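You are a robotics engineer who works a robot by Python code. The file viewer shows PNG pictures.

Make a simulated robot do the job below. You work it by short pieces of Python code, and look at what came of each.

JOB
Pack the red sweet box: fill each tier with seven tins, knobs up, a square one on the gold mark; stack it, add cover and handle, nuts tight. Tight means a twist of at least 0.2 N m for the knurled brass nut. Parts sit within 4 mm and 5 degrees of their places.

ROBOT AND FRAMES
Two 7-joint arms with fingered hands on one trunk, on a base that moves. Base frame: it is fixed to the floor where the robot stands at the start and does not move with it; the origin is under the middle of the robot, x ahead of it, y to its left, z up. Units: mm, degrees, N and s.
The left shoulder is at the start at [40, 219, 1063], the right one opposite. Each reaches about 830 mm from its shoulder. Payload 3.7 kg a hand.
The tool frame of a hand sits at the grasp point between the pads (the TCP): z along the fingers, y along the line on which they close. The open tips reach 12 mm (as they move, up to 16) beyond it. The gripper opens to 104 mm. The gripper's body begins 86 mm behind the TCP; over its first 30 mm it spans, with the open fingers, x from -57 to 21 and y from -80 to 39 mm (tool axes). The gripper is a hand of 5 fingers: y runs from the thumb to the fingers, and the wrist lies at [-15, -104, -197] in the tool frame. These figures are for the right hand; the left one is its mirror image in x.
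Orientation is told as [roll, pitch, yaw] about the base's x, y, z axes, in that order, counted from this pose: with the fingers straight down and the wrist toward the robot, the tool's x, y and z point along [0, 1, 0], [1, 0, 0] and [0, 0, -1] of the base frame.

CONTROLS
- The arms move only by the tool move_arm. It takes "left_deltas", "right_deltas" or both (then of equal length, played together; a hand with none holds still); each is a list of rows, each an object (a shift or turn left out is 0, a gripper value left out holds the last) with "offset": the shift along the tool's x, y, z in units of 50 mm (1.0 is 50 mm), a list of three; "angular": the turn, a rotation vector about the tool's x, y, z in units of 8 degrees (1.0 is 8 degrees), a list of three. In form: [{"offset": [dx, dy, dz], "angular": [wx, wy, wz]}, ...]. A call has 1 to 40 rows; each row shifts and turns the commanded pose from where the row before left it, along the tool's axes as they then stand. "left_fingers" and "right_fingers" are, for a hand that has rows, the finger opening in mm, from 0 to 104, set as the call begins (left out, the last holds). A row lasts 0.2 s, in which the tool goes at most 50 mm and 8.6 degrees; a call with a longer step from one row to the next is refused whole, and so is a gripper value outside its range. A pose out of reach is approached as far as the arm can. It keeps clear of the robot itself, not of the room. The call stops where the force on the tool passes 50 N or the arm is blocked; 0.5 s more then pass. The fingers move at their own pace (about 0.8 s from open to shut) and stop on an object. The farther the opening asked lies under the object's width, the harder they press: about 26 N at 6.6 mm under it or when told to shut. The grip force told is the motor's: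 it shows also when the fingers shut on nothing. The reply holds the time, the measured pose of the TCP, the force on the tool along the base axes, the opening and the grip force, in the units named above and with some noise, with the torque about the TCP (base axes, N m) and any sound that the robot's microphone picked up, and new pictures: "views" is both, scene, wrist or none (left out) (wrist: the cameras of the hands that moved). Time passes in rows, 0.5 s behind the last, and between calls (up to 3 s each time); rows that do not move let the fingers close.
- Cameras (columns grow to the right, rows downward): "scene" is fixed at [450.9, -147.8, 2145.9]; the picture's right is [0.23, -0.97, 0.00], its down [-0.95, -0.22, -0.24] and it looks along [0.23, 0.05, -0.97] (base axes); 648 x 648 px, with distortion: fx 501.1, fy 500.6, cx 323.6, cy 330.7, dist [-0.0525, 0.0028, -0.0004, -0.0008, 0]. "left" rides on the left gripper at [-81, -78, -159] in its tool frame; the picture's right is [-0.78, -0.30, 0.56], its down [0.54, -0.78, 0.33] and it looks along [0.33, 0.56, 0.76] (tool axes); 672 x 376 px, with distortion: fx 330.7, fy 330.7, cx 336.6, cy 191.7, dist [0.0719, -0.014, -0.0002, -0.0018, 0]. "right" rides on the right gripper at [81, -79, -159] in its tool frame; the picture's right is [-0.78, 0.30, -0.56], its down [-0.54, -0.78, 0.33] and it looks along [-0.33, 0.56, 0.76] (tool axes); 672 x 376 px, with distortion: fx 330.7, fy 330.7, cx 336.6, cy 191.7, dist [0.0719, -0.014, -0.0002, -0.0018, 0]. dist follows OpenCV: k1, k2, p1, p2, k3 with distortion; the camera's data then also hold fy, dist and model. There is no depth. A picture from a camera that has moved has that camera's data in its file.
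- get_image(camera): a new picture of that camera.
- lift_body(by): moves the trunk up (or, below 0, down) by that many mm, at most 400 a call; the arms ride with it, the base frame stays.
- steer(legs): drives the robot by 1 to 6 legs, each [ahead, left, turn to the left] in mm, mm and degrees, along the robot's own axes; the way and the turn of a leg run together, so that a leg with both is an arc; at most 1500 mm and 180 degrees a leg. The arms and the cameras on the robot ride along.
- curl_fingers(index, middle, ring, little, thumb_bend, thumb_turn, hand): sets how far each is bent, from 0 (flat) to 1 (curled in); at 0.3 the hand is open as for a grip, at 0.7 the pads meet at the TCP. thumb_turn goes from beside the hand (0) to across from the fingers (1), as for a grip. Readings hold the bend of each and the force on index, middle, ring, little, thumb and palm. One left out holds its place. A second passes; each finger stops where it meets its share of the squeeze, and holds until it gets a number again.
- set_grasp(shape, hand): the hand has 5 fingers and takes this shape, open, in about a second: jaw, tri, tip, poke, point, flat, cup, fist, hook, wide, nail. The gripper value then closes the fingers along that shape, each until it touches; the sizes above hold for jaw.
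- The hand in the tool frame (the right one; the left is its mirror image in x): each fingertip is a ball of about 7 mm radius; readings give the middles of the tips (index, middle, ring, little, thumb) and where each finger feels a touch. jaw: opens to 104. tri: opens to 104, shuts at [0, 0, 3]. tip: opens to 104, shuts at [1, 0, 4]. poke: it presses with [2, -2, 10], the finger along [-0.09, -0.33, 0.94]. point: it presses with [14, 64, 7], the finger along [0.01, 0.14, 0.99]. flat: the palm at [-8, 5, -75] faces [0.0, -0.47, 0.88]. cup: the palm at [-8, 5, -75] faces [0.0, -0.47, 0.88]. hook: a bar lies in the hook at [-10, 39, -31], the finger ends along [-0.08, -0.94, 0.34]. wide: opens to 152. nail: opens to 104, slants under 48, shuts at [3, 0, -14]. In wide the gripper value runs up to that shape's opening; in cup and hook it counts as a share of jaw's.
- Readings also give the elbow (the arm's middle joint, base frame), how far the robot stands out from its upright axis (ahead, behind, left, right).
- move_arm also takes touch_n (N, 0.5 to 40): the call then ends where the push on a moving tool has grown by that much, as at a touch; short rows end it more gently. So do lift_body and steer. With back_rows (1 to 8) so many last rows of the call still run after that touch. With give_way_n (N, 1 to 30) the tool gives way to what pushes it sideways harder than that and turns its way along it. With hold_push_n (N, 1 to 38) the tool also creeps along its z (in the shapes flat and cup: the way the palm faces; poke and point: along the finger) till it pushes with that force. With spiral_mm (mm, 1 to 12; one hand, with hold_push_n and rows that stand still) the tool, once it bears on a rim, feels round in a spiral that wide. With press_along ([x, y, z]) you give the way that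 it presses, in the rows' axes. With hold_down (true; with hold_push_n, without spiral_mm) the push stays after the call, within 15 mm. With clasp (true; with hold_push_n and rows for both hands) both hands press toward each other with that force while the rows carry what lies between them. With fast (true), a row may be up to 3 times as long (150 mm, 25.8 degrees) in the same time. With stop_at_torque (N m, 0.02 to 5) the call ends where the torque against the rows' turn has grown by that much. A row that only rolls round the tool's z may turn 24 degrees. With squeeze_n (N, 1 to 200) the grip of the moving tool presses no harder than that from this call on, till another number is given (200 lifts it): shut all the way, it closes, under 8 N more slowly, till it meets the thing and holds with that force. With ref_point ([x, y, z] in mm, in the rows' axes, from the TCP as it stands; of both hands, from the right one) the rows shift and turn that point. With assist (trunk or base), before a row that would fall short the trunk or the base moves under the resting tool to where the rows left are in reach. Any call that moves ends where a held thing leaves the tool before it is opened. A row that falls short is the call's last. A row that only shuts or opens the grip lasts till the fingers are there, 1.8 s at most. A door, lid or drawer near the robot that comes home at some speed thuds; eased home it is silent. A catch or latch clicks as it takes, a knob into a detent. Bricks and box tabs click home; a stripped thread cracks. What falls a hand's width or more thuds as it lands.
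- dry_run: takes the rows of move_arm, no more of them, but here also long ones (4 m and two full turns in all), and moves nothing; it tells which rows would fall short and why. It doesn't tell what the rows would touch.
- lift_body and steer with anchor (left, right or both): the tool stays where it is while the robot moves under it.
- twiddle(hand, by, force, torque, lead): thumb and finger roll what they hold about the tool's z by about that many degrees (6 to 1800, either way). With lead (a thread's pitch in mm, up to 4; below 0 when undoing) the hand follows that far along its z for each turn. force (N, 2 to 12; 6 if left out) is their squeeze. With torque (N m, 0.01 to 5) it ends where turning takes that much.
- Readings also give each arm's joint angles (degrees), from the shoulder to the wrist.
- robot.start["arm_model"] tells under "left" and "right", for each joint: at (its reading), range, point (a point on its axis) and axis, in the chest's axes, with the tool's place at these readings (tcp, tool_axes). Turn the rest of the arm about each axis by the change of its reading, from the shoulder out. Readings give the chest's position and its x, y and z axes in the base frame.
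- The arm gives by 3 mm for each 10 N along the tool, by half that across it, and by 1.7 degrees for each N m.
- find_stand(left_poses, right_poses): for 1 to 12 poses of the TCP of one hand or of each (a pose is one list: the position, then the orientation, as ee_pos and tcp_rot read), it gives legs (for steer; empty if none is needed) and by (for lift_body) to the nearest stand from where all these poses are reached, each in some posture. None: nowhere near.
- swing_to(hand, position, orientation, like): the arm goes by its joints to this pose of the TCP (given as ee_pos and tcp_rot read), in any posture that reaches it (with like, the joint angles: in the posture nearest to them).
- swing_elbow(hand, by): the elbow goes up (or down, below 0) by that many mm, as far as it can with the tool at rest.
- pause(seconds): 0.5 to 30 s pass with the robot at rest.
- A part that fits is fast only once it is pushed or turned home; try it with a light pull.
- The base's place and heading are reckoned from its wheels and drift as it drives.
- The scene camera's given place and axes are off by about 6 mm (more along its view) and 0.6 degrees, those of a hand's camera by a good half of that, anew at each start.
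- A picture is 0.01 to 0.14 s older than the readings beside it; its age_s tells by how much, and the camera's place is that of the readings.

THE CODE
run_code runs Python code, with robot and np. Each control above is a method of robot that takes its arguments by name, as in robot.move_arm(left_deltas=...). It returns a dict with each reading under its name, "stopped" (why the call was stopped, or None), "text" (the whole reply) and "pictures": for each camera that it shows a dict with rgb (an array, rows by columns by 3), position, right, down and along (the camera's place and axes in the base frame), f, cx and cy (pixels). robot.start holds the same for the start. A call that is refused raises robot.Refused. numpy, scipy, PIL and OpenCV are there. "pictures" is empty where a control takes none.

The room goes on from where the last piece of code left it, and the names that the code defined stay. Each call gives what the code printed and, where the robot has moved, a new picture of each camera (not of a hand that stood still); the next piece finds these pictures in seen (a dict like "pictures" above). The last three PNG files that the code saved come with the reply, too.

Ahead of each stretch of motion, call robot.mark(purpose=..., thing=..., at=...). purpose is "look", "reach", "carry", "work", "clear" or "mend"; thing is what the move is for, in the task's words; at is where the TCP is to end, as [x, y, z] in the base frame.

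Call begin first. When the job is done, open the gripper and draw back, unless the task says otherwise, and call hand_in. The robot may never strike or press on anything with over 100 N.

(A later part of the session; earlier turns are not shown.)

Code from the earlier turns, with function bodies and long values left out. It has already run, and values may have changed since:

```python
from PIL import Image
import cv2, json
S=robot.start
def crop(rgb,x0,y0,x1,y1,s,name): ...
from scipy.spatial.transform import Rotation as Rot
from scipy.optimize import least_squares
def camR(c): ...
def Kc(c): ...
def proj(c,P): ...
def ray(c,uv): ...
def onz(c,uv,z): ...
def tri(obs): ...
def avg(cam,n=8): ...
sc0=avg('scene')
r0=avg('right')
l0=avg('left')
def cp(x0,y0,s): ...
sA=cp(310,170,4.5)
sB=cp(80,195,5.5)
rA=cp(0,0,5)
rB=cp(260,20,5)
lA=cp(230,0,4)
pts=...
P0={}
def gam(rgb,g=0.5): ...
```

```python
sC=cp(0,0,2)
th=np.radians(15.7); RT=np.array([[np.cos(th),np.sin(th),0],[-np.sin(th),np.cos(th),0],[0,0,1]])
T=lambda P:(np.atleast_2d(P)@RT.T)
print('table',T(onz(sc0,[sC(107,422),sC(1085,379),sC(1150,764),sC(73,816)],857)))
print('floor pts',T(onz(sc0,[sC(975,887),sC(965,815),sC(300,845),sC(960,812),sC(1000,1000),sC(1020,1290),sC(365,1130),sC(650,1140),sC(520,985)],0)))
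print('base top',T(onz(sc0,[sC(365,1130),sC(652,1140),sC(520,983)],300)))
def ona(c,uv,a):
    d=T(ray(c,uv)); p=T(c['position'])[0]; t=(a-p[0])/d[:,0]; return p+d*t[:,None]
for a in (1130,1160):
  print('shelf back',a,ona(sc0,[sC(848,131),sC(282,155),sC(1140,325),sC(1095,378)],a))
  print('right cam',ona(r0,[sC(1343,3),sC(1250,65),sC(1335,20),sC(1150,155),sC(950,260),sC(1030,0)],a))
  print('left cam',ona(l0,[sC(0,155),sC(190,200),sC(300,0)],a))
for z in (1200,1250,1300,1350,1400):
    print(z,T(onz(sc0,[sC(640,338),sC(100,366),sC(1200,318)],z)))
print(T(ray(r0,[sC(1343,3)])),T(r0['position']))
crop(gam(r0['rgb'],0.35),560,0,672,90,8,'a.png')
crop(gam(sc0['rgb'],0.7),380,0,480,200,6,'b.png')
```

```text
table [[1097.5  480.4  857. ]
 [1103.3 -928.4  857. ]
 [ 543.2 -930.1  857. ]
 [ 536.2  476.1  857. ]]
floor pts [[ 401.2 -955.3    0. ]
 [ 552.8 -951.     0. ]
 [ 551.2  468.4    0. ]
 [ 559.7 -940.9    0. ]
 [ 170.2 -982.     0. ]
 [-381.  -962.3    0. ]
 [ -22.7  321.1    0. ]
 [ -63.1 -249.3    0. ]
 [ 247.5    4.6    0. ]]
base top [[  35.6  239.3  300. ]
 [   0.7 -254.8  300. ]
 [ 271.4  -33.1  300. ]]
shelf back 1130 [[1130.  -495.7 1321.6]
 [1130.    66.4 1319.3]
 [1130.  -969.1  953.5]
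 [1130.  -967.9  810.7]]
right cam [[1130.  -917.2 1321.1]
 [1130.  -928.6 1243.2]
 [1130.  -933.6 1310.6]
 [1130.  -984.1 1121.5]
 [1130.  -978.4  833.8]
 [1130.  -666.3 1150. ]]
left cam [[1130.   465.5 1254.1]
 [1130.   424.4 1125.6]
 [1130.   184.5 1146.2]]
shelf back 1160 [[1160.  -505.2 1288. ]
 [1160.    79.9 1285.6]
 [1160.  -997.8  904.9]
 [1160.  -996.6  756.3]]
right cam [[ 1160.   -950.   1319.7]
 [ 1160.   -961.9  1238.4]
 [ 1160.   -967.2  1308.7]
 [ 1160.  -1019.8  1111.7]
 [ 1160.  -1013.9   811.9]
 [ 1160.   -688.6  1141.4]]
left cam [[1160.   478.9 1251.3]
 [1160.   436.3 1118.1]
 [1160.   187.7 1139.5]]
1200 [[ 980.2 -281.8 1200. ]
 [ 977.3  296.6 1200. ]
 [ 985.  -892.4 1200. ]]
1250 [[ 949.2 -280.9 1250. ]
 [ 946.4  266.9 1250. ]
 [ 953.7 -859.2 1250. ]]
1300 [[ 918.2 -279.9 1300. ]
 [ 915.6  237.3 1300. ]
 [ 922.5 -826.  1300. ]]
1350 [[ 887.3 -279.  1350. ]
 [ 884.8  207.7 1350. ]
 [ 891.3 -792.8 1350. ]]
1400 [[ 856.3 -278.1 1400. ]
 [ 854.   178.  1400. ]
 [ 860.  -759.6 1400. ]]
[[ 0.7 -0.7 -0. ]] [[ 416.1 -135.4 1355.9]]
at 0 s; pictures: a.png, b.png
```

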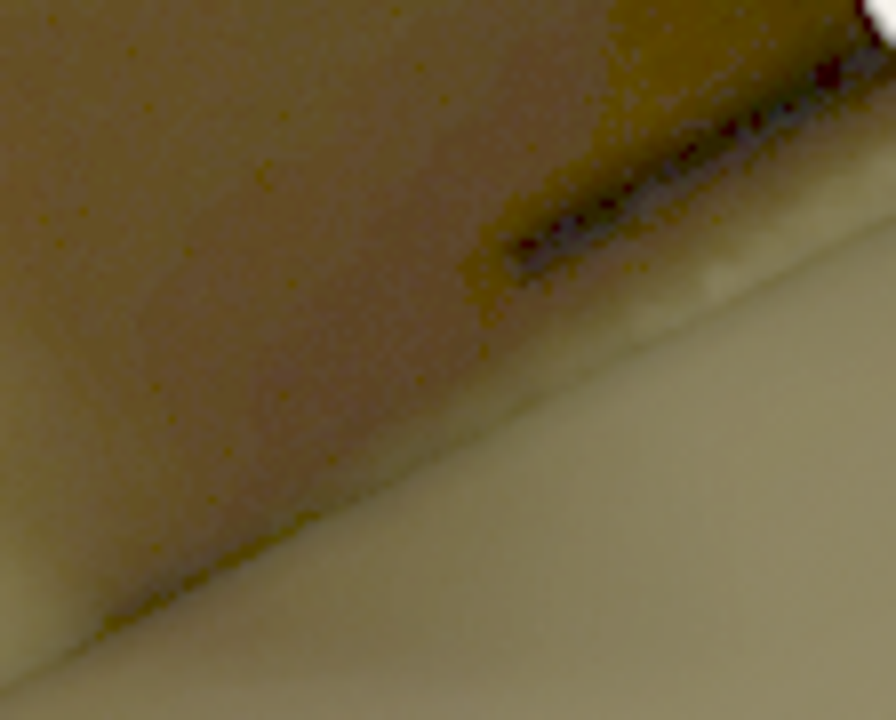

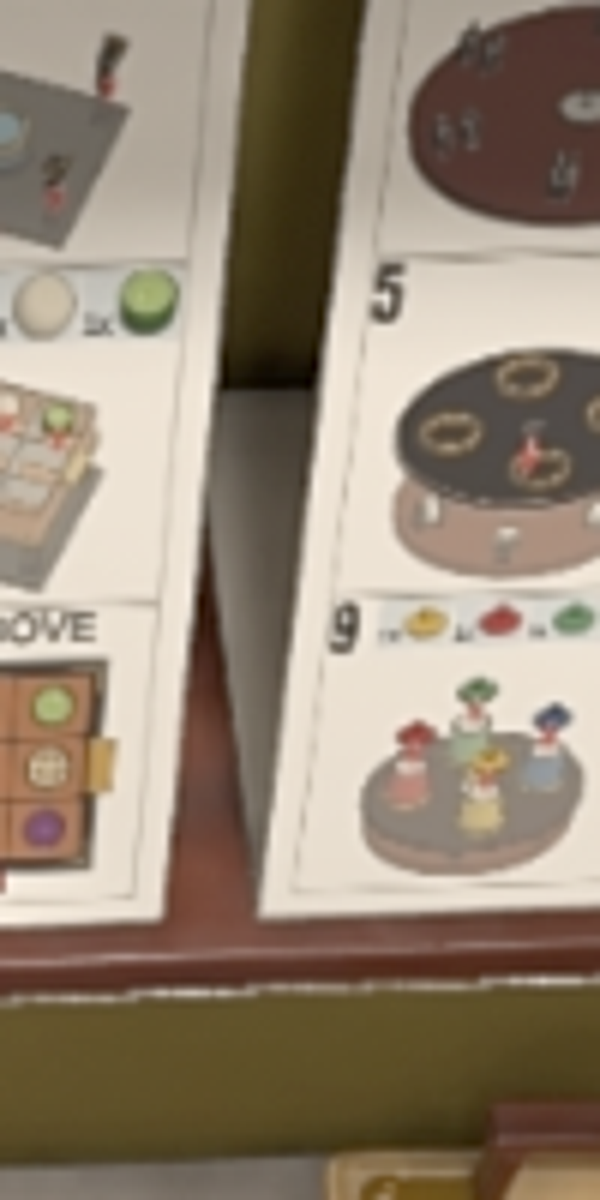

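```python
AM=S['arm_model']
def rodr(ax,ang):
    K=np.array([[0,-ax[2],ax[1]],[ax[2],0,-ax[0]],[-ax[1],ax[0],0]]);return np.eye(3)+np.sin(ang)*K+(1-np.cos(ang))*K@K
ARM={}
for h in ('left','right'):
    m=AM[h]; ax=np.array(m['axis']); ax/=np.linalg.norm(ax,axis=1,keepdims=True)
    R0=np.array(m['tool_axes']).T; u,_,vt=np.linalg.svd(R0)
    ARM[h]=dict(at=np.array(m['at']),rng=np.array(m['range']),pt=np.array(m['point']),ax=ax,tcp=np.array(m['tcp']),R0=u@vt)
def fk(h,q,full=False):
    m=ARM[h];R=np.eye(3);t=np.zeros(3);ps=[];axs=[]
    for i in range(7):
        ps.append(R@m['pt'][i]+t);axs.append(R@m['ax'][i])
        Ri=rodr(m['ax'][i],np.radians(q[i]-m['at'][i]))
        t=R@(m['pt'][i]-Ri@m['pt'][i])+t;R=R@Ri
    p=R@m['tcp']+t;Rt=R@m['R0']
    return (p,Rt,np.array(ps),np.array(axs)) if full else (p,Rt)
p,R_,ps,axs=fk('right',np.zeros(7),True);print(p,ps,np.round(axs*100))
p,R_,ps,axs=fk('left',np.zeros(7),True);print(p,ps,np.round(axs*100))
knobs_px={'B1':(310,238),'B2':(771,212),'B3':(301,454),'B4':(771,428),'G1':(241,645),'G2':(825,613),'P1':(245,794),'P2':(816,763),'W1':(532,648),'W2':(528,844),'Y1':(175,995),'Y2':(398,984),'Y3':(655,970),'Y4':(883,959)}
for k,v in knobs_px.items(): print(k,T(onz(sc0,[sB(*v)],903))[0])
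for k in P0: 
    if k[0] not in 'kGPY': print(k,T(P0[k])[0])
print('tier2',T(onz(sc0,[sA(693,566),sA(1056,563),sA(1101,925),sA(724,931)],912)))
print('tier2 eyes',T(onz(sc0,[sA(683,749),sA(1099,742)],905)))
print('cover',T(onz(sc0,[sA(644,239),sA(983,236),sA(1024,560),sA(676,564),sA(634,400),sA(1028,396),sA(834,396)],872)))
print('handle eyes, nuts',T(onz(sc0,[sA(603,133),sA(981,129),sA(681,194),sA(926,188)],868)))
```

```text
[   4.3 -204.5 -830.1] [[  39.1 -151.5    0.5]
 [  39.1 -220.     0.5]
 [  39.1 -219.9  -94.8]
 [  59.2 -219.7 -316.8]
 [  39.3 -219.7 -410.5]
 [  39.4 -219.6 -609.6]
 [  39.4 -219.6 -664.7]] [[   0. -100.   -0.]
 [-100.    0.   -0.]
 [   0.    0. -100.]
 [  -0. -100.   -0.]
 [   0.    0. -100.]
 [   0. -100.   -0.]
 [   0.    0. -100.]]
[   4.6  203.9 -829.6] [[  39.1  149.7    0.7]
 [  39.1  218.2    0.8]
 [  39.2  218.2  -94.4]
 [  59.5  218.5 -316.4]
 [  39.5  218.5 -410.1]
 [  39.7  218.7 -609.2]
 [  39.7  218.7 -664.2]] [[   0. -100.   -0.]
 [ 100.   -0.    0.]
 [  -0.   -0.  100.]
 [  -0. -100.   -0.]
 [  -0.   -0.  100.]
 [  -0. -100.   -0.]
 [  -0.   -0.  100.]]
B1 [978.6 217.  903. ]
B2 [981.3 -10.2 903. ]
B3 [866.1 215.7 903. ]
B4 [868.7 -11.1 903. ]
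G1 [771.6 239.7 903. ]
G2 [774.9 -37.3 903. ]
P1 [699. 234. 903.]
P2 [702.4 -33.2 903. ]
W1 [763.9 101.  903. ]
W2 [669.6 100.3 903. ]
Y1 [605.5 261.9 903. ]
Y2 [606.5 158.6 903. ]
Y3 [608.1  40.5 903. ]
Y4 [608.8 -63.9 903. ]
boxFL [1023.2 -317.6  905.4]
boxFR [1024.3 -531.4  905. ]
boxNL [ 809.6 -318.7  904.8]
boxNLb [ 811.6 -320.2  857.5]
postL [ 918.7 -303.8  979.9]
postR [ 916.2 -546.7  982.5]
markT [ 900.2 -426.3  859.8]
markL [ 869.  -395.7  859.8]
markR [ 868.2 -457.   861.5]
nutL [1030.  -677.2  871.1]
hTL [1084.3 -670.   934.7]
hTR [1075.5 -845.3  936.8]
tier2 [[ 774.8 -644.3  912. ]
 [ 767.9 -857.5  912. ]
 [ 556.  -851.6  912. ]
 [ 562.8 -638.3  912. ]]
tier2 eyes [[ 668.7 -628.7  905. ]
 [ 662.1 -869.8  905. ]]
cover [[ 999.8 -650.4  872. ]
 [ 994.3 -863.7  872. ]
 [ 782.7 -857.4  872. ]
 [ 788.8 -646.6  872. ]
 [ 893.8 -632.6  872. ]
 [ 887.2 -875.8  872. ]
 [ 891.6 -755.5  872. ]]
handle eyes, nuts [[1075.2 -633.8  868. ]
 [1070.  -875.5  868. ]
 [1031.4 -678.3  868. ]
 [1030.2 -834.1  868. ]]
at 0 s; pictures: none, as the robot has not moved
```

```python
lib=r'''
import numpy as np, cv2
from scipy.ndimage import map_coordinates, gaussian_filter1d
from scipy.spatial import ConvexHull
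def Rz(d):
    t=np.radians(d);return np.array([[np.cos(t),-np.sin(t),0],[np.sin(t),np.cos(t),0],[0,0,1.]])
def rv(v): return Rot.from_rotvec(np.radians(v)).as_matrix()
R_DOWN=np.array([[0,1,0],[1,0,0],[0,0,-1.]])
def rpy2R(r): return Rot.from_euler('xyz',r,degrees=True).as_matrix()@R_DOWN
def R2rpy(R): return Rot.from_matrix(R@R_DOWN.T).as_euler('xyz',degrees=True)
# PAR: name -> value ; PRI: name -> (mean, sigma)
def inset(poly,d):
    poly=np.array(poly,float);n=len(poly);out=[]
    for i in range(n):
        e1=poly[i]-poly[i-1];e2=poly[(i+1)%n]-poly[i];e1/=np.linalg.norm(e1);e2/=np.linalg.norm(e2)
        n1=np.array([-e1[1],e1[0]]);n2=np.array([-e2[1],e2[0]])
        out.append(poly[i]+d*(n1+n2)/(1+n1@n2))
    return np.array(out)
def ideal(kind,L):
    # (a,b) about centroid, CCW, as lying on the tray
    if kind in 'BGY':
        h={'B':L/2,'G':L/2/2**.5,'Y':L/4}[kind]
        return np.array([[-h/3,-h],[2*h/3,0],[-h/3,h]])
    if kind=='W':
        s=L/4/2**.5; return np.array([[-s,-s],[s,-s],[s,s],[-s,s]])
    if kind=='P':
        q=L/4; return np.array([[-.5,-1.5],[.5,-.5],[.5,1.5],[-.5,.5]])*q
def circ(c,r,z,n=24):
    t=np.arange(n)*2*np.pi/n; return np.c_[c[0]+r*np.cos(t),c[1]+r*np.sin(t),np.full(n,z)]
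def sq(h,z,h2=None):
    h2=h if h2 is None else h2
    return np.array([[-h,-h2,z],[h,-h2,z],[h,h2,z],[-h,h2,z]],float)
def local(name,p):
    k=name[0]
    if k in 'BGYWP':
        poly=inset(ideal(k,p['L']),p['ins']);n=len(poly);ko=(p['ko'+k],0)
        return np.r_[np.c_[poly,np.zeros(n)],np.c_[poly,np.full(n,-p['th'])],circ(ko,p['kr'],p['kh']),circ(ko,p['kr'],0)]
    if k=='T':  # origin: middle of the rim
        H=p['H'+name];D=p['D'+name];m=p['mk'];c=-p['mc']
        return np.r_[sq(p['wo'],0),sq(p['wi'],0),sq(p['wo'],-H),sq(p['wi'],-D),np.array([[c-m,0,-D],[c,-m,-D],[c+m,0,-D],[c,m,-D]])]
    return LOCAL[name](p)
def opose(o,p):
    # o: pose key
    R=Rz(p[o+'.w'])
    if o+'.rx' in p: R=rv([p[o+'.rx'],p[o+'.ry'],0])@R
    return R,np.array([p[o+'.a'],p[o+'.b'],p[o+'.z'] if o+'.z' in p else p[ZKEY[o]]])
def verts(o,p):
    R,t=opose(o,p);return local(o.split('_')[0],p)@R.T+t
def wcam(im,p):
    c=im['c'];R=camR(c);pos=np.array(c['position'],float);k=im['cam'][0]
    dR=rv([p[k+'c.rx'],p[k+'c.ry'],p[k+'c.rz']]);dt=np.array([p[k+'c.x'],p[k+'c.y'],p[k+'c.z']])
    pos=pos+R@dt;R=R@dR
    R=RT@R;pos=RT@pos
    if k!='s':
        s=im['stand']
        Rs,ts=standT(s,p);R=Rs@R;pos=Rs@pos+ts
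        n=im['id']
        if n+'.x' in p:
            pos=pos+np.array([p[n+'.x'],p[n+'.y'],p[n+'.z']]);R=rv([p[n+'.rx'],p[n+'.ry'],p[n+'.rz']])@R
    o=dict(c);o.update(position=pos,right=R[:,0],down=R[:,1],along=R[:,2]);return o
def standT(s,p):
    if s==0: return np.eye(3),np.zeros(3)
    Rs=Rz(p['s%d.w'%s]);c=np.array([800,-300,0.])
    return Rs,c-Rs@c+np.array([p['s%d.a'%s],p['s%d.b'%s],0])
def edges(o,p,c):
    V=verts(o,p);k=o[0];E=[];cp_=c['position']
    def facing(i,j):
        e=V[j]-V[i];return np.array([e[1],-e[0],0])@(cp_-V[i])>0
    if k in 'BGYWP':
        n=3 if k in 'BGY' else 4
        for i in range(n):
            j=(i+1)%n;E.append((i,j,'near' if facing(i,j) else 'far'))
        b=2*n;uv=proj(c,V[b:]);h=ConvexHull(uv).vertices[::-1]
        for i in range(len(h)): E.append((b+h[i],b+h[(i+1)%len(h)],'knob'))
    elif k=='T':
        for i in range(4):
            j=(i+1)%4
            f=facing(i,j)
            E.append((i,j,'rimo_n' if f else 'rimo_f'))
            if f: E.append((8+i,8+j,'bot'))
            fi=facing(4+i,4+j)
            E.append((4+j,4+i,'rimi_n' if fi else 'rimi_f'))
            if not fi: E.append((12+j,12+i,'floor'))
            E.append((16+i,16+j,'mark'))
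    else: E=EDGES[o.split('_')[0]](V,c)
    return V,E
def samp(img,pts):
    return np.stack([map_coordinates(img[:,:,k],[pts[...,1],pts[...,0]],order=1,mode='nearest') for k in range(3)],-1)
def is_col(k,c):
    r,g,b=c/ (c.sum()+1e-6);s=c.sum()/3
    if k=='B': return b>0.42 and r<0.28 and s>35
    if k=='G': return g>0.385 and r<0.33 and b>0.2 and s>45
    if k=='P': return r>0.38 and b>0.24 and abs(g-b)<0.04 and s>90
    if k=='W': return s>130 and b>0.27 and r<0.385
    if k=='Y': return r>0.40 and g>0.33 and b<0.25 and s>75
    if k=='T': return r>0.47 and g<0.27 and s>20
    return True
def match(im,o,p,w=3.,step=4.,kinds=None,thr=6):
    c=wcam(im,p);V,E=edges(o,p,c);img=im['f'];Hh,Ww=img.shape[:2];out=[];k=o[0]
    q=(V-c['position'])@camR(c)
    for i,j,kind in E:
        if kinds and kind not in kinds: continue
        if min(q[i,2],q[j,2])<40 or max(np.abs(q[[i,j],:2]/q[[i,j],2:]).max(),0)>2.0: continue
        ends=proj(c,V[[i,j]]);ln=np.linalg.norm(ends[1]-ends[0])
        short=kind in('knob','ring')
        if short: ts=(np.arange(max(1,int(ln/2)))+.5)/max(1,int(ln/2))
        else:
            if ln<8: continue
            m=min(0.3,4/ln+0.04);ts=np.linspace(m,1-m,max(2,min(30,int(ln/step))))
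        P=V[i]+ts[:,None]*(V[j]-V[i]);uv=proj(c,P);d=proj(c,P+1e-3*(V[j]-V[i]))-uv
        d/=np.linalg.norm(d,axis=1,keepdims=True)+1e-12;N=np.c_[-d[:,1],d[:,0]]  # outward
        s=np.arange(-w-3,w+3.01,0.25)
        for t,u,n_,dd,Pp in zip(ts,uv,N,d,P):
            if not(4<u[0]<Ww-5 and 5<u[1]<Hh-5): continue
            if im.get('mask') is not None and im['mask'][int(u[1]+.5),int(u[0]+.5)]: continue
            if hidden(o,kind,Pp,c['position'],im,p): continue
            offs=[0] if short else [-1,0,1]
            pr=np.mean([samp(img,u+s[:,None]*n_+oo*dd) for oo in offs],0)
            g=np.linalg.norm(gaussian_filter1d(pr,2,axis=0,order=1,mode='nearest'),axis=1)*4
            pk=[x for x in range(1,len(s)-1) if g[x]>=g[x-1] and g[x]>g[x+1] and abs(s[x])<=w and g[x]>thr]
            good=[]
            for x in pk:
                ci=pr[max(0,x-7)];co=pr[min(len(s)-1,x+7)]
                if kind in('near','far'): ok=is_col(k,ci) and (k=='Y' or not is_col(k,co) or kind=='near')
                elif kind=='knob': ok=is_col(k,co)
                elif kind in('rimo_f','bot','floor','rimi_n'): ok=is_col('T',ci) and not is_col('T',co)
                elif kind in('rimo_n','rimi_f'): ok=is_col('T',ci) and is_col('T',co)
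                elif kind=='mark': ok=ci.sum()>co.sum()+120 and not is_col('T',co)
                else: ok=True
                if ok: good.append(x)
            if not good: continue
            x=max(good,key=lambda x:g[x]*np.exp(-s[x]**2/(2*w*w)))
            den=g[x-1]-2*g[x]+g[x+1];off=s[x]+(0.125*(g[x-1]-g[x+1])/den if den<0 else 0)
            out.append((i,j,t,n_[0],n_[1],u[0]+off*n_[0],u[1]+off*n_[1],WK.get(kind,1.)))
    return np.array(out).reshape(-1,8)
WK={'near':0.5,'knob':0.5,'rimo_n':0.5,'rimi_f':0.5}
def hidden(o,kind,P,cam,im,p):
    if kind in('floor','mark'):
        R,t=opose(o,p);pl=(P-t)@R;cl=(cam-t)@R;x=pl+(cl-pl)*(-pl[2]/(cl[2]-pl[2]))
        return np.abs(x[:2]).max()>p['wi']-2
    return False
def resid(M,p):
    r=[];cams={};Vs={}
    for im,o,m in M:
        if len(m)==0: continue
        if im['id'] not in cams: cams[im['id']]=wcam(im,p)
        if o not in Vs: Vs[o]=verts(o,p)
        V=Vs[o];i=m[:,0].astype(int);j=m[:,1].astype(int)
        uv=proj(cams[im['id']],V[i]+m[:,2:3]*(V[j]-V[i]))
        r.append(((uv-m[:,5:7])*m[:,3:5]).sum(1)*m[:,7])
    return np.concatenate(r)
def solve(M,p,free,it=3,sig=0.8):
    p=dict(p)
    for _ in range(it):
        r=resid(M,p);J=np.zeros((len(r),len(free)))
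        for k,f in enumerate(free):
            q=dict(p);q[f]+=0.01;J[:,k]=(resid(M,q)-r)/0.01
        w=1/(1+(r/0.6)**2)/sig**2
        A=J.T@(J*w[:,None]);b=-J.T@(w*r)
        for k,f in enumerate(free):
            mu,s=PRI.get(f,(p[f],30.));A[k,k]+=1/s**2;b[k]+=(mu-p[f])/s**2
        dx=np.linalg.solve(A,b)
        for k,f in enumerate(free): p[f]+=dx[k]
    sd=dict(zip(free,np.sqrt(np.diag(np.linalg.inv(A)))))
    return p,sd,resid(M,p)
def overlay(im,objs,p,name,box=None,s=2,M=None,g=0.8):
    c=wcam(im,p);rgb=im['c']['rgb'];x0,y0,x1,y1=box or (0,0,rgb.shape[1],rgb.shape[0])
    out=cv2.resize(gam(rgb,g)[y0:y1,x0:x1],None,fx=s,fy=s,interpolation=cv2.INTER_CUBIC)
    f=lambda uv:(((uv-[x0,y0])+.5)*s-.5)
    for o in objs:
        V,E=edges(o,p,c);q=(V-c['position'])@camR(c)
        for i,j,kind in E:
            if min(q[i,2],q[j,2])<40 or np.abs(q[[i,j],:2]/q[[i,j],2:]).max()>2.0: continue
            uv=f(proj(c,V[i]+np.linspace(0,1,8)[:,None]*(V[j]-V[i])))
            cv2.polylines(out,[(uv*16).astype(np.int32)],False,(0,255,255),1,cv2.LINE_AA,4)
    for i2,o,m in (M or []):
        if i2 is im:
            for u in f(m[:,5:7]): cv2.circle(out,(int(u[0]*16),int(u[1]*16)),20,(255,0,255),-1,cv2.LINE_AA,4)
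    Image.fromarray(out).save(name)
def mkim(c,cam,stand,id):
    im=dict(c=c,cam=cam,stand=stand,id=id,f=c['rgb'].astype(float));IMS[id]=im;return im
'''
exec(lib)
LOCAL={};EDGES={};ZKEY={};IMS={};PRI={}
PAR=dict(L=200.,ins=2.5,th=18.,kr=7.,kh=16.,wo=106.5,wi=100.5,HT1=47.,DT1=43.,HT2=47.,DT2=43.,mk=31.,mc=50.,ztin=887.)
for k in 'BGYWP': PAR['ko'+k]=0.
for k in 'slr':
    for f in 'xyz': PAR[k+'c.'+f]=0.;PRI[k+'c.'+f]=(0,{'s':4.,'l':2.,'r':2.}[k]*(2 if f=='z' else 1))
    for f in ('rx','ry','rz'): PAR[k+'c.'+f]=0.;PRI[k+'c.'+f]=(0,{'s':.45,'l':.27,'r':.27}[k])
for k,v in knobs_px.items():
    P=T(onz(sc0,[sB(*v)],903))[0];PAR.update({k+'.a':P[0],k+'.b':P[1],k+'.w':-0.5});ZKEY[k]='ztin'
PAR.update({'T1.a':916.9,'T1.b':-425,'T1.z':905.,'T1.w':0.3,'T2.a':665.4,'T2.b':-748,'T2.z':912.,'T2.w':-1.7})
iS=mkim(sc0,'scene',0,'S0');iR=mkim(r0,'right',0,'R0');iL=mkim(l0,'left',0,'L0')
# point based camera alignment first
camkeys=[k for k in PAR if k[1:3]=='c.']
idof={id(sc0):iS,id(r0):iR,id(l0):iL}
use=[k for k in pts if k not in('hTR','hTL')]
def fpt(x):
    p=dict(PAR);p.update(zip(camkeys,x));cs={i:wcam(m,p) for i,m in idof.items()};r=[];zk=[];zt=[]
    for k in use:
        P,e=tri([(cs[id(c)],uv) for c,uv in pts[k]]);r+=list(np.ravel(e)/0.5)
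        if k[0]=='k': zk.append(P[2])
        elif k[0] in 'GPY': zt.append(P[2])
    r+=list((np.array(zk)-np.mean(zk))/1.5)+list((np.array(zt)-np.mean(zt))/1.5)
    fpt.z=(np.mean(zk),np.mean(zt))
    return np.r_[r,[x[i]/PRI[k][1] for i,k in enumerate(camkeys)]]
o=least_squares(fpt,np.zeros(18),diff_step=None,x_scale=1,loss='soft_l1');PAR.update(zip(camkeys,o.x))
print({k:round(PAR[k],2) for k in camkeys},np.std(o.fun),fpt.z)
cs={i:wcam(m,PAR) for i,m in idof.items()}
for k in use:
    P,e=tri([(cs[id(c)],uv) for c,uv in pts[k]]);print(k,P,np.ravel(e))
print([robot.get_image(camera='left')['pictures']['left']['position'] for i in range(3)])
```

```text
{'sc.x': np.float64(-0.44), 'sc.y': np.float64(1.03), 'sc.z': np.float64(1.83), 'sc.rx': np.float64(-0.19), 'sc.ry': np.float64(-0.15), 'sc.rz': np.float64(-0.04), 'lc.x': np.float64(-0.29), 'lc.y': np.float64(0.37), 'lc.z': np.float64(-0.83), 'lc.rx': np.float64(-0.15), 'lc.ry': np.float64(0.11), 'lc.rz': np.float64(0.08), 'rc.x': np.float64(0.48), 'rc.y': np.float64(-0.2), 'rc.z': np.float64(2.08), 'rc.rx': np.float64(0.02), 'rc.ry': np.float64(0.04), 'rc.rz': np.float64(-0.0)} 0.40174334389477256 (np.float64(908.3966773220332), np.float64(891.826071316208))
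kG2 [767.5 -34.8 908.3] [ 0.1  0.1  0.3  0.2 -0.4  0.1]
kP2 [695.5 -30.7 909.3] [-0.   0.   0.1  0.2 -0.1 -0. ]
kY4 [602.7 -61.2 908.6] [-0.1  0.   0.2  0.  -0.   0. ]
kY3 [601.8  42.3 909. ] [ 0.1  0.  -0.1  0. ]
kY2 [600.  159.6 909.7] [ 0.   0.  -0.1  0. ]
kY1 [599.6 264.2 906.5] [-0.2 -0.   0.2 -0.1]
kW1 [757.1 103.2 907.2] [-0. -0.  0. -0.]
kW2 [663.  102.1 907.9] [ 0.1  0.  -0.1  0. ]
kP1 [692.1 235.  908.8] [ 0.  0. -0.  0.]
kB4 [860.8  -8.8 907.8] [ 0.1  0.1 -0.2  0.1]
kB2 [972.3  -7.4 908.9] [-0.1 -0.   0.1 -0. ]
kB1 [969.6 218.2 908.8] [-0. -0.  0. -0.]
G2r [739.5 -99.3 893.3] [-0.4 -0.4 -0.3  0.1  0.9 -0.3]
G2l [739.3  29.1 891.5] [ 0.1  0.1  0.1 -0.1 -0.2  0.1]
P2r [673.6 -99.7 891.6] [-0.2 -0.1  0.2  0.1  0.3 -0.1]
P2l [716.1  37.7 893.4] [ 0.3  0.2 -0.2 -0.9 -0.1  0.3]
Y4r [ 585.5 -105.8  890. ] [-0.3 -0.2  0.2  0.2  0.5 -0.1]
Y4l [583.4 -17.2 891. ] [ 0.1 -0.  -0.3  0.  -0.1 -0. ]
boxFL [1011.3 -313.8  915. ] [-0.  -0.   0.   0.1]
boxFR [1013.1 -524.4  913.8] [-0. -0.  0.  0.]
boxNL [ 799.5 -314.3  917.4] [ 0.3  0.2 -0.3 -0.5]
boxNLb [ 800.9 -315.7  872.2] [-0.1 -0.1  0.1  0.1]
postL [ 908.6 -300.3  988. ] [ 0.1  0.1 -0.1 -0.2]
postR [ 907.4 -539.9  989.3] [ 0.  0. -0. -0.]
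markT [ 889.4 -420.2  871.7] [-0. -0.  0.  0.]
markL [ 858.3 -390.   872.4] [ 0.   0.  -0.  -0.1]
markR [ 858.1 -450.4  873.3] [ 0.  0. -0. -0.]
nutL [1019.  -668.1  880.2] [-0.  -0.   0.   0.1]
[array([ 263.3,  173.7, 1332.2]), array([ 263.3,  173.7, 1332.2]), array([ 263.3,  173.7, 1332.2])]
at 0 s; pictures: none, as the robot has not moved
```

```python
TINS=list(knobs_px)
cS=wcam(iS,PAR)
PAR.update(ztin=892.,kh=16.5,wo=105.5,wi=99.5,HT1=45.,DT1=42.,HT2=45.,DT2=42.)
for k,v in knobs_px.items():
    P=onz(cS,[sB(*v)],908.4)[0];PAR.update({k+'.a':P[0],k+'.b':P[1],k+'.w':0.})
Q=onz(cS,[sA(693,566),sA(1056,563),sA(1101,925),sA(724,931)],920);print(Q)
PAR.update({'T1.a':906.5,'T1.b':-419.5,'T1.z':915.,'T1.w':0.5,'T2.a':Q[:,0].mean(),'T2.b':Q[:,1].mean(),'T2.z':920.,'T2.w':-1.7})
pairs=[(iS,k) for k in TINS+['T1','T2']]+[(iR,k) for k in ('B4','G2','P2','Y4','T1')]+[(iL,k) for k in TINS]
shape=['L','ins','kr','kh','wo','wi','HT1','DT1','DT2','HT2','mk','mc','ztin']+['ko'+k for k in 'BGY']
free=camkeys+shape+[k+s for k in TINS+['T1','T2'] for s in('.a','.b','.w')]+['T1.z','T2.z']
for w in (3,2,1.5):
    M=[(im,o,match(im,o,PAR,w=w)) for im,o in pairs]
    PAR,sd,r=solve(M,PAR,free);print(len(r),np.std(r))
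def show(keys,p=None): print('  '.join('%s=%.2f(%.2f)'%(k,(p or PAR)[k],sd.get(k,0)) for k in keys))
show(camkeys);show(shape)
for k in TINS: show([k+s for s in('.a','.b','.w')])
for k in('T1','T2'): show([k+s for s in('.a','.b','.z','.w')])
overlay(iS,TINS+['T1','T2'],PAR,'a.png',(80,190,580,400),3.5,M)
overlay(iR,['B4','G2','P2','Y4','T1'],PAR,'b.png',(0,0,420,220),4,M)
overlay(iL,TINS,PAR,'c.png',(230,0,540,290),4,M)
```

```text
[[ 767.2 -636.5  920. ]
 [ 760.5 -847.3  920. ]
 [ 550.9 -842.1  920. ]
 [ 557.4 -631.1  920. ]]
2357 0.35161456294834276
2368 0.2862750040359283
2363 0.2572393814335348
sc.x=-1.68(3.33)  sc.y=0.13(3.22)  sc.z=1.83(5.67)  sc.rx=-0.22(0.16)  sc.ry=-0.06(0.16)  sc.rz=-0.05(0.18)  lc.x=0.65(1.65)  lc.y=0.82(1.74)  lc.z=0.80(2.49)  lc.rx=-0.01(0.14)  lc.ry=0.15(0.13)  lc.rz=-0.03(0.15)  rc.x=1.07(1.68)  rc.y=-0.72(1.58)  rc.z=-0.38(2.59)  rc.rx=-0.01(0.14)  rc.ry=0.22(0.16)  rc.rz=-0.05(0.16)
L=195.19(2.47)  ins=2.01(0.31)  kr=5.68(0.16)  kh=16.33(0.63)  wo=105.56(0.83)  wi=98.27(0.78)  HT1=45.83(0.84)  DT1=40.05(0.64)  DT2=39.37(1.38)  HT2=3.45(2.54)  mk=29.88(0.60)  mc=49.34(0.70)  ztin=895.12(4.25)  koB=8.53(0.70)  koG=6.12(0.60)  koY=3.80(0.37)
B1.a=962.35(4.94)  B1.b=217.29(2.97)  B1.w=0.78(0.65)
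B2.a=964.93(4.85)  B2.b=-8.93(2.45)  B2.w=0.52(0.56)
B3.a=849.47(4.19)  B3.b=216.38(2.79)  B3.w=0.55(0.62)
B4.a=852.08(4.09)  B4.b=-10.04(2.22)  B4.w=0.60(0.44)
G1.a=757.64(3.70)  G1.b=240.50(2.88)  G1.w=1.22(1.43)
G2.a=761.69(3.51)  G2.b=-35.68(2.06)  G2.w=0.59(0.39)
P1.a=692.16(3.28)  P1.b=233.95(2.69)  P1.w=0.23(0.63)
P2.a=695.56(3.10)  P2.b=-31.27(1.96)  P2.w=0.52(0.33)
W1.a=755.70(3.55)  W1.b=101.81(2.20)  W1.w=0.68(1.32)
W2.a=662.41(3.00)  W2.b=100.77(2.06)  W2.w=0.86(1.10)
Y1.a=593.90(2.79)  Y1.b=261.70(2.76)  Y1.w=0.52(1.15)
Y2.a=594.74(2.69)  Y2.b=158.27(2.22)  Y2.w=0.38(1.05)
Y3.a=596.63(2.61)  Y3.b=40.62(1.87)  Y3.w=0.30(0.94)
Y4.a=598.36(2.56)  Y4.b=-62.27(1.86)  Y4.w=0.63(0.47)
T1.a=905.34(4.60)  T1.b=-419.71(3.67)  T1.z=918.60(4.28)  T1.w=0.41(0.24)
T2.a=658.68(3.59)  T2.b=-741.05(5.65)  T2.z=919.48(5.40)  T2.w=-1.42(0.28)
at 0 s; pictures: a.png, b.png, c.png
```

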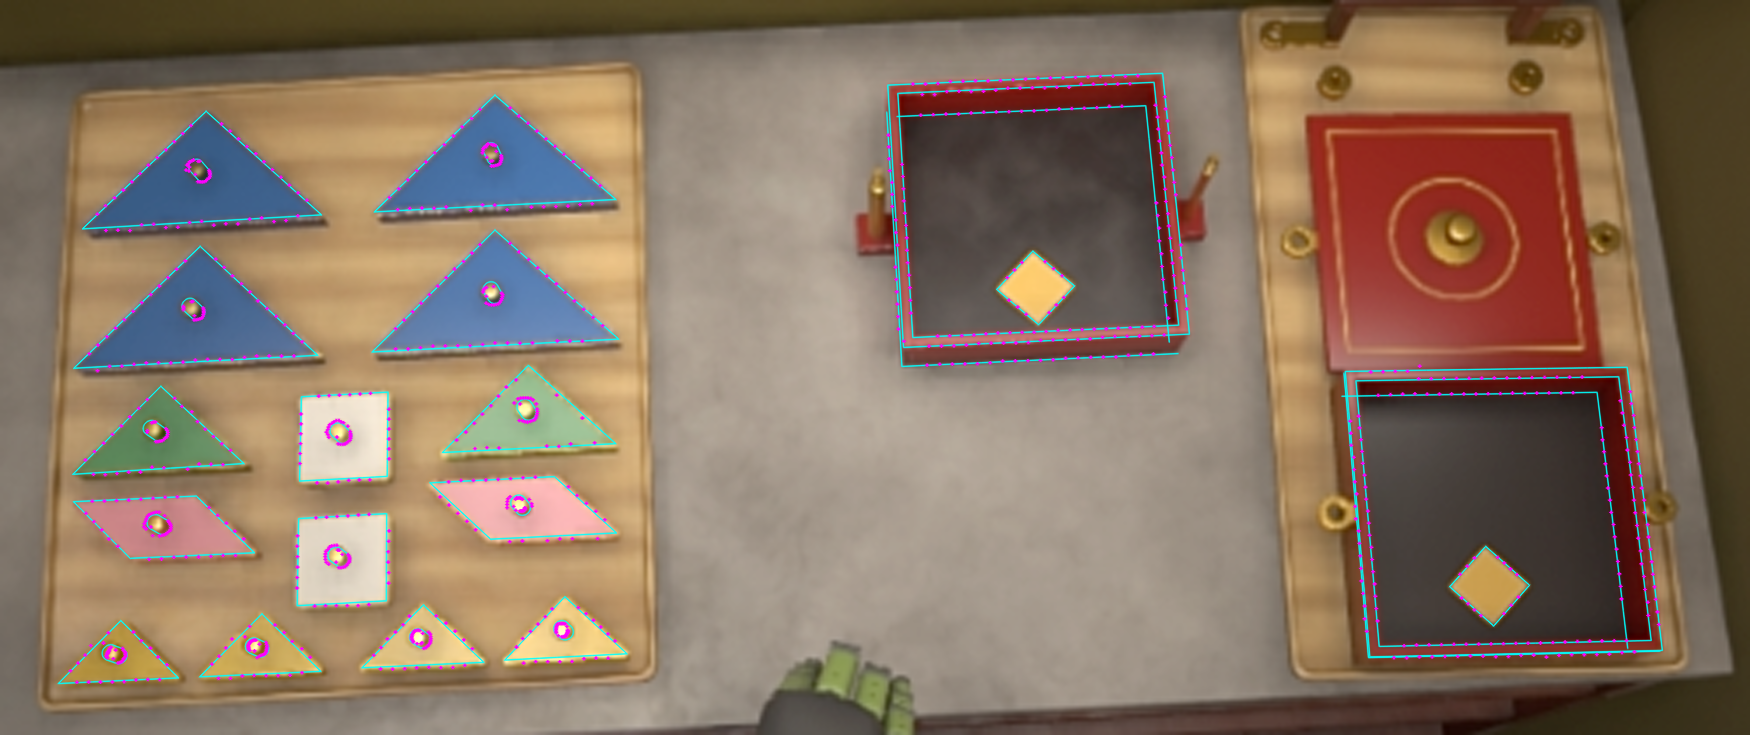

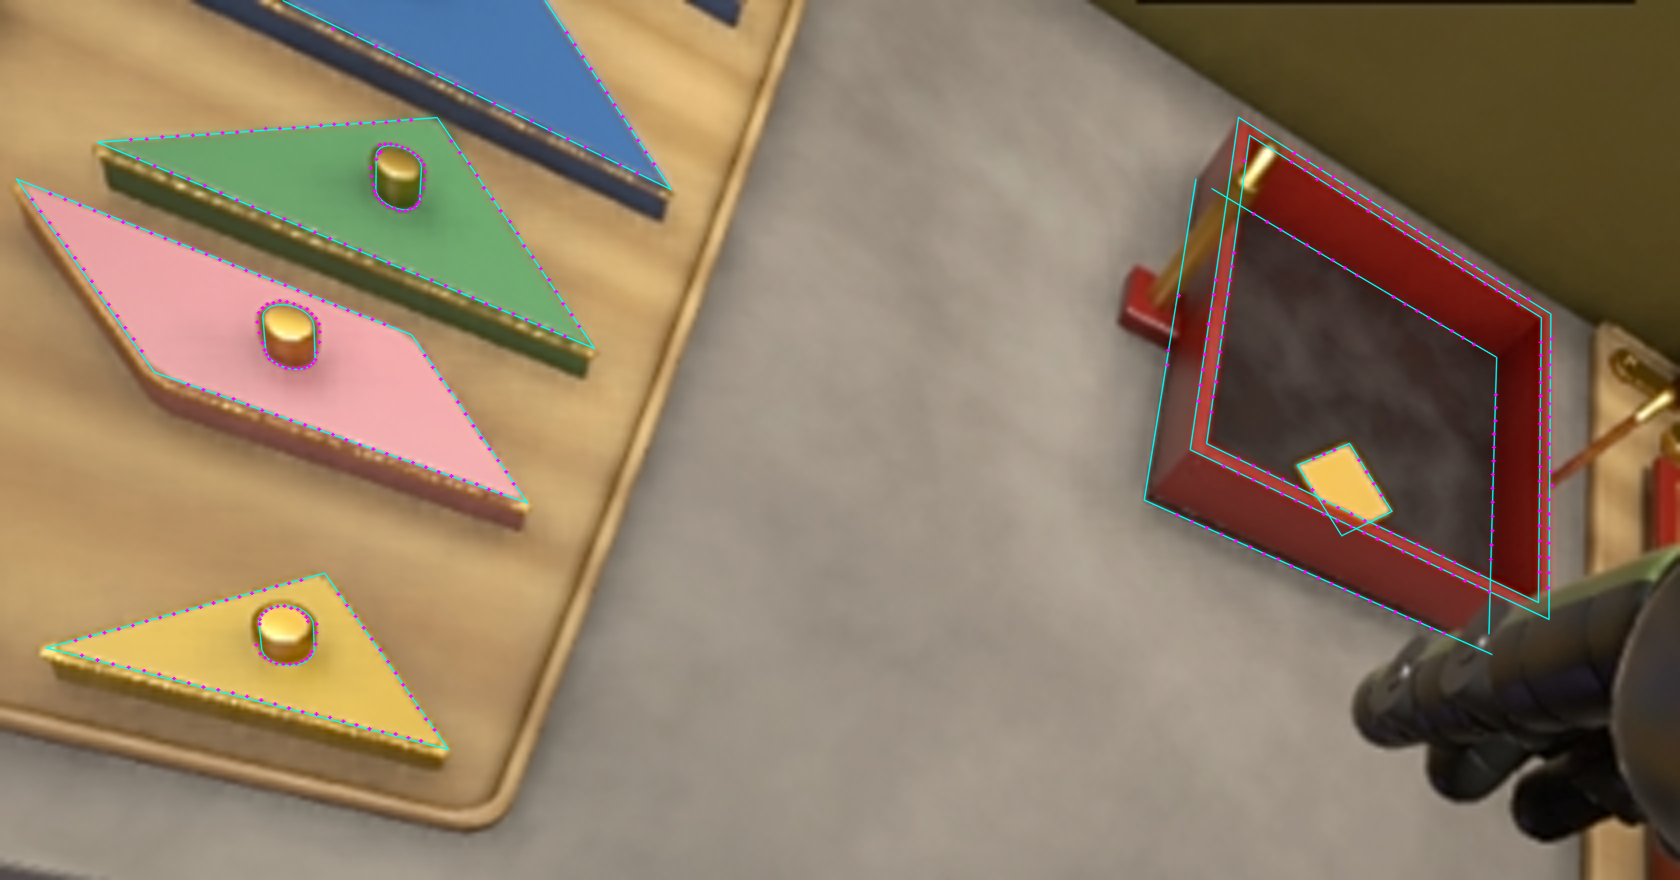

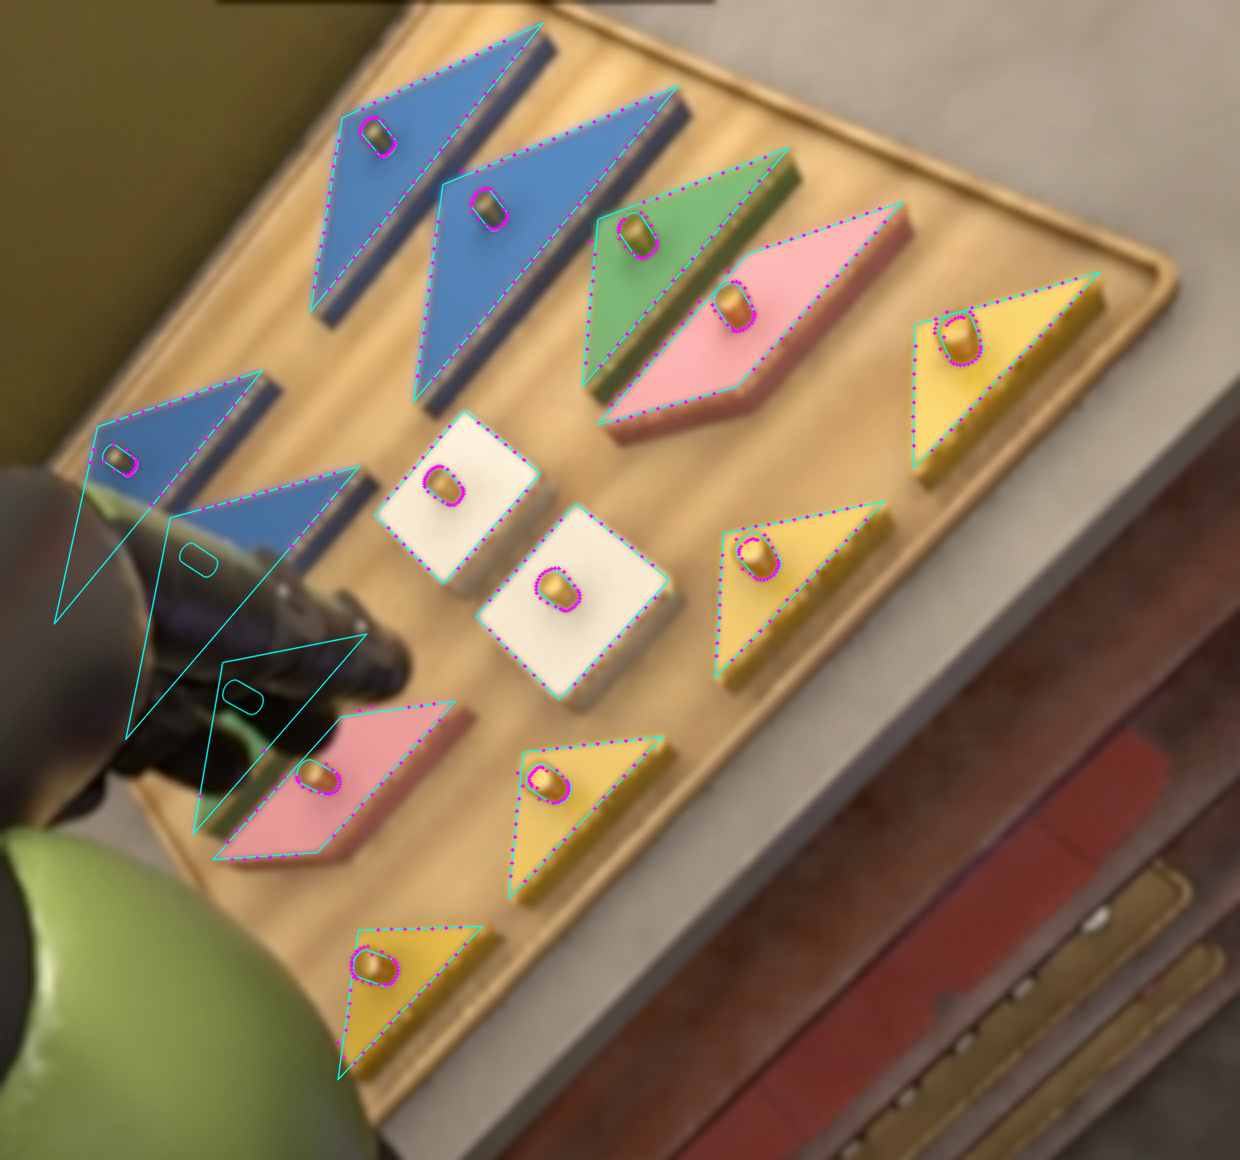

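```python
PAR['HT2']=45.
Z0={}
for h in('left','right'):
    p,R_,ps,axs=fk(h,np.zeros(7),True)
    Z0[h]=dict(S=ps[1].copy(),E=ps[3]-ps[1],F=ps[5]-ps[3],wt=R_.T@(ps[5]-p),R=R_,sg=np.sign([axs[0][1],axs[1][0],axs[2][2],axs[3][1],axs[4][2],axs[5][1],axs[6][2]]))
    Z0[h]['E'][1]=0;Z0[h]['F'][1]=0
    print(Z0[h]['wt'],Z0[h]['sg'])
SW=np.radians(np.arange(-180,180,5.))
def ikall(h,P,R,sw=SW):
    "chest frame; returns q (n,2,7), elbow (n,3)"
    z=Z0[h];W=P+R@z['wt']-z['S'];d=np.linalg.norm(W);l1=np.linalg.norm(z['E']);l2=np.linalg.norm(z['F'])
    c=(d*d-l1*l1-l2*l2)/(2*l1*l2)
    if abs(c)>=1: return None,None,d
    off=np.arccos(z['E']@z['F']/l1/l2);q4=np.arccos(c)+off
    R4=rodr([0,-1,0],q4);w=z['E']+R4@z['F'];e1=w/np.linalg.norm(w);e2=z['E']-e1*(z['E']@e1);e2/=np.linalg.norm(e2);B=np.c_[e1,e2,np.cross(e1,e2)]
    f1=W/d;dn=np.array([0,0,-1.]);f2=dn-f1*(dn@f1);f2/=np.linalg.norm(f2);f3=np.cross(f1,f2)
    g2=np.cos(sw)[:,None]*f2+np.sin(sw)[:,None]*f3;g3=np.cross(f1,g2)
    Rs=np.stack([np.tile(f1,(len(sw),1)),g2,g3],2)@B.T
    e=Rot.from_matrix(Rs).as_euler('YXZ');sg=z['sg']
    out=[]
    for e_ in (e,np.c_[e[:,0]+np.pi,np.pi-e[:,1],e[:,2]+np.pi]):
        q=np.degrees(e_*sg[:3]);q=(q+180)%360-180;out.append(q)
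    rg=ARM[h]['rng'];mg=[np.minimum(q-rg[:3,0],rg[:3,1]-q).min(1) for q in out]
    qs=np.where((mg[0]>=mg[1])[:,None],out[0],out[1])
    Rw=np.transpose(Rs@R4,(0,2,1))@R@z['R'].T
    e=Rot.from_matrix(Rw).as_euler('ZYZ');res=[]
    for e_ in (e,np.c_[e[:,0]+np.pi,-e[:,1],e[:,2]+np.pi]):
        q=np.degrees(e_*sg[4:]);q=(q+180)%360-180
        res.append(np.c_[qs,np.full(len(sw),np.degrees(q4)),q])
    return np.stack(res,1),Rs@z['E']+z['S'],d
import warnings;warnings.filterwarnings('ignore')
for h in('left','right'):
    q,el,d=ikall(h,ARM[h]['tcp'],ARM[h]['R0']);e=np.abs(q-ARM[h]['at']).max(2);i=np.unravel_index(e.argmin(),e.shape);print(h,i,q[i],el[i[0]],d)
def tochest(st,P,R):
    Rb=Rz(st[2]);return Rb.T@(np.array(P,float)-[st[0],st[1],st[3]]),Rb.T@R
def margin(h,st,P,R,br,ret=False):
    p,r=tochest(st,P,R);q,el,d=ikall(h,p,r)
    if q is None: return (-(d-590),None,None) if ret else -(d-590)
    q=q[:,br];rg=ARM[h]['rng'];m=np.minimum(q-rg[:,0],rg[:,1]-q).min(1)
    m=np.minimum(m,(el[:,2]+st[3]-960)/3)   # elbow over the table
    sy=1 if h=='left' else -1
    m=np.minimum(m,np.maximum(el[:,1]*sy-170,el[:,0]-190)/3)
    i=m.argmax();return (m[i],q[i],el[i]) if ret else m[i]
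# layout: knob place in the tier frame (a ahead, b left), turn from the tray pose
def layout(L=196.):
    q=L/4;ic=np.sqrt(2)-1
    rB=L/2*ic;rY=q*ic;rG=L/2/2**.5*ic
    return {'Bfar':((L/2-rB,0),180),'Bleft':((0,L/2-rB),-90),'Ynear':((-L/2+rY,q),0),'W':((-q,0),45),
            'G':((-L/2+rG,-L/2+rG),-135),'Ymid':((0,-q+rY),90),'P':((q/2,-1.5*q),-90)}
LAY=layout();print(LAY)
def knob(k,p=None):
    p=p or PAR;R,t=opose(k,p);return t+R@np.array([p['ko'+k[0]],0,0])
def slotP(t,s):
    R,c=opose(t,PAR);return c+R@np.array([*LAY[s][0],-23.])
YAWS=np.arange(-180,180,15)
def ymap(h,st,P,br): return np.array([margin(h,st,P+[0,0,12],Rz(y)@R_DOWN,br) for y in YAWS])
for st in ([250,40,50,1062],[250,-60,50,1062]):
  for br in(0,1):
    print(st,br);print('      ',' '.join('%4d'%y for y in YAWS))
    for k in ('B1','B3','G1','Y1','W1','Y4','B2'): print('%6s'%k,' '.join('%4d'%max(m,-99) for m in ymap('right',st,knob(k),br)))
    for s in ('Bfar','Ynear','P'): print('%6s'%s,' '.join('%4d'%max(m,-99) for m in ymap('right',st,slotP('T1',s),br)))
```

```text
[  15.  -104.4 -197.2] [-1.  1.  1. -1.  1. -1.  1.]
[ -15.  -104.5 -197.3] [-1. -1. -1. -1. -1. -1. -1.]
left (np.int64(58), np.int64(0)) [  8.2 131.   36.7 113.1 123.  -77.4  42.3] [ 24.2 449.7 218.1] 370.3333289165494
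right (np.int64(19), np.int64(1)) [ 122.2   22.9  -73.6   75.2  -98.1  102.8 -129.2] [ 289.7 -325.8  164.9] 507.904193829
{'Bfar': ((np.float64(57.407070887436674), 0), 180), 'Bleft': ((0, np.float64(57.407070887436674)), -90), 'Ynear': ((np.float64(-77.70353544371834), 49.0), 0), 'W': ((-49.0, 0), 45), 'G': ((np.float64(-69.29646455628165), np.float64(-69.29646455628165)), -135), 'Ymid': ((0, np.float64(-28.703535443718337)), 90), 'P': ((24.5, -73.5), -90)}
[250, 40, 50, 1062] 0
       -180 -165 -150 -135 -120 -105  -90  -75  -60  -45  -30  -15    0   15   30   45   60   75   90  105  120  135  150  165
    B1  -99  -99  -99  -99  -97  -79  -57  -31   19   20   25   31   37   44   43   43   43   44   41   26  -38  -63  -84  -99
    B3    3   -6  -21   -5    2   10    6   10   13   16   19   24   29   34   38   40   41   41   41   41   38   30   21   11
    G1   18   13    9    7    4    1    2    8   13   15   17   19   23   26   25   25   27   31   37   41   41   38   30   24
    Y1   30   26   21   18   17   15   11    5    4    9   14   19   20   15   10    8    7    9   12   17   22   29   35   36
    W1   18   19   15   13   10    4   -1    4   10   15   16   11    7    5    5    8   12   17   23   29   35   33   27   22
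    Y4    8    7    5    3    0   -3   -8  -12  -17  -22  -27  -30  -31  -28  -24  -19  -14   -9   -5   -1    2    5    6    8
    B2  -50  -46  -37  -22   11   22   25   22   23   28   34   40   45   47   47   47   46   41   35   27   16  -25  -39  -47
  Bfar  -99  -99  -76  -50  -23   38   43   49   58   57   55   50   44   38   25  -39  -66  -90  -99  -99  -99  -99  -99  -99
 Ynear   12   19   26   34   41   46   42   38   35   34   35   38   37   32   26   22   23   24   17    9    4    1    2    5
     P  -99  -99  -83  -56  -29   33   44   51   53   53   53   45   38   19  -43  -71  -96  -99  -99  -99  -99  -99  -99  -99
[250, 40, 50, 1062] 1
       -180 -165 -150 -135 -120 -105  -90  -75  -60  -45  -30  -15    0   15   30   45   60   75   90  105  120  135  150  165
    B1  -99  -99  -99  -99  -97  -79  -57  -31   20   20   25   31   37   44   35   19   24   28   43   26  -38  -63  -84  -99
    B3    3   -6  -21   -5    2   11   10   10   13   16   19   24   29   34   38   38   16   14   22   39   41   32   22   13
    G1   20   14    9    7    6    7    8   10   13   15   17   19   23   26   25   25   27   14   14   21   39   42   35   27
    Y1   37   31   25   21   18   15   16   16   17   19   22   22   20   15   10    8    7    9   12    7   14   29   35   41
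    W1   23   19   15   13   11   10   10   10   12   15   16   11    7    5    5    8   12   15   23   29   35   40   32   26
    Y4    8    7    5    3    0   -3   -8  -12  -17  -22  -27  -30  -31  -28  -24  -19  -14   -9   -5   -1    2    5    6    8
    B2  -50  -46  -37  -22   14   27   28   25   23   28   34   40   45   39   33   36   36   44   38   27   16  -25  -39  -47
  Bfar  -99  -99  -76  -50  -23   38   47   35   33   30   43   50   44   38   25  -39  -66  -90  -99  -99  -99  -99  -99  -99
 Ynear   16   26   37   48   55   46   34   22   33   34   35   38   37   32   26   22   23   24   22   12    5    2    3    8
     P  -99  -99  -83  -56  -29   33   40   32   29   28   46   45   38   19  -43  -71  -96  -99  -99  -99  -99  -99  -99  -99
[250, -60, 50, 1062] 0
       -180 -165 -150 -135 -120 -105  -90  -75  -60  -45  -30  -15    0   15   30   45   60   75   90  105  120  135  150  165
    B1  -99  -99  -99  -99  -99  -99  -99  -98  -71  -44   18   34   38   44   45   45   44   36  -23  -50  -78  -99  -99  -99
    B3  -68  -79  -84  -83  -76  -63  -45  -23   11   16   21   26   31   36   42   47   47   46   46   41   38   26  -31  -52
    G1    8  -27  -36  -38  -35  -26    3    5   10   15   18   22   27   33   38   42   44   47   47   47   41   38   29   19
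    Y1   28   22   15   10    8    5    0    3    9   15   19   23   26   29   32   29   27   28   31   35   41   46   41   36
    W1   20   15   11    8    8    2    0    5   12   14   17   20   22   19   17   18   20   25   30   37   41   37   30   26
    Y4   13   15   15   14   12   10    6    2   -2   -7  -12  -17  -22  -25  -25  -23  -19  -15   -9   -4    0    4    8   11
    B2  -70  -70  -65  -53  -37    8   21   20   16   19   22   28   35   41   38   37   38   41   41   31   19  -33  -51  -63
  Bfar  -77  -61  -40   13   28   39   42   49   52   54   57   54   49   43   37   35   30  -28  -51  -69  -82  -90  -91  -87
 Ynear   15   20   26   31   38   37   33   28   24   22   21   23   27   32   32   29   26   22   22   20   15   12   11   12
     P  -77  -58  -36   20   32   41   46   51   58   57   56   50   43   36   30   34  -24  -49  -69  -85  -95  -99  -98  -90
[250, -60, 50, 1062] 1
       -180 -165 -150 -135 -120 -105  -90  -75  -60  -45  -30  -15    0   15   30   45   60   75   90  105  120  135  150  165
    B1  -99  -99  -99  -99  -99  -99  -99  -98  -71  -44   18   34   38   44   35   18   21   27  -23  -50  -78  -99  -99  -99
    B3  -68  -79  -84  -83  -76  -63  -45  -23   11   16   21   26   31   36   42   40   19    9   20   39   41   28  -31  -52
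    G1    9  -27  -36  -38  -35  -26    3    5   10   15   18   22   27   33   38   42   40   17    4   23   40   43   32   22
    Y1   34   26   19   12    8    7    7   10   13   16   19   23   26   29   32   29   27   28   31    6   16   33   45   41
    W1   21   15   11    8    9    8   10   10   12   14   17   20   22   19   17   18   20   13   17   28   37   40   34   28
    Y4   13   15   15   14   12   10    6    2   -2   -7  -12  -17  -22  -25  -25  -23  -19  -15   -9   -4    0    4    8   11
    B2  -70  -70  -65  -53  -37    9   26   21   18   19   22   28   35   41   29   27   31   32   41   32   20  -33  -51  -63
  Bfar  -77  -61  -40   16   35   48   47   40   33   32   44   54   49   43   37   35   33  -28  -51  -69  -82  -90  -91  -87
 Ynear   22   29   38   45   42   40   33   28   22   22   21   23   27   32   32   29   26   22   22   24   23   18   16   18
     P  -77  -58  -36   24   42   52   45   32   28   31   51   50   43   36   30   34  -24  -49  -69  -85  -95  -99  -98  -90
at 0 s; pictures: none, as the robot has not moved
```

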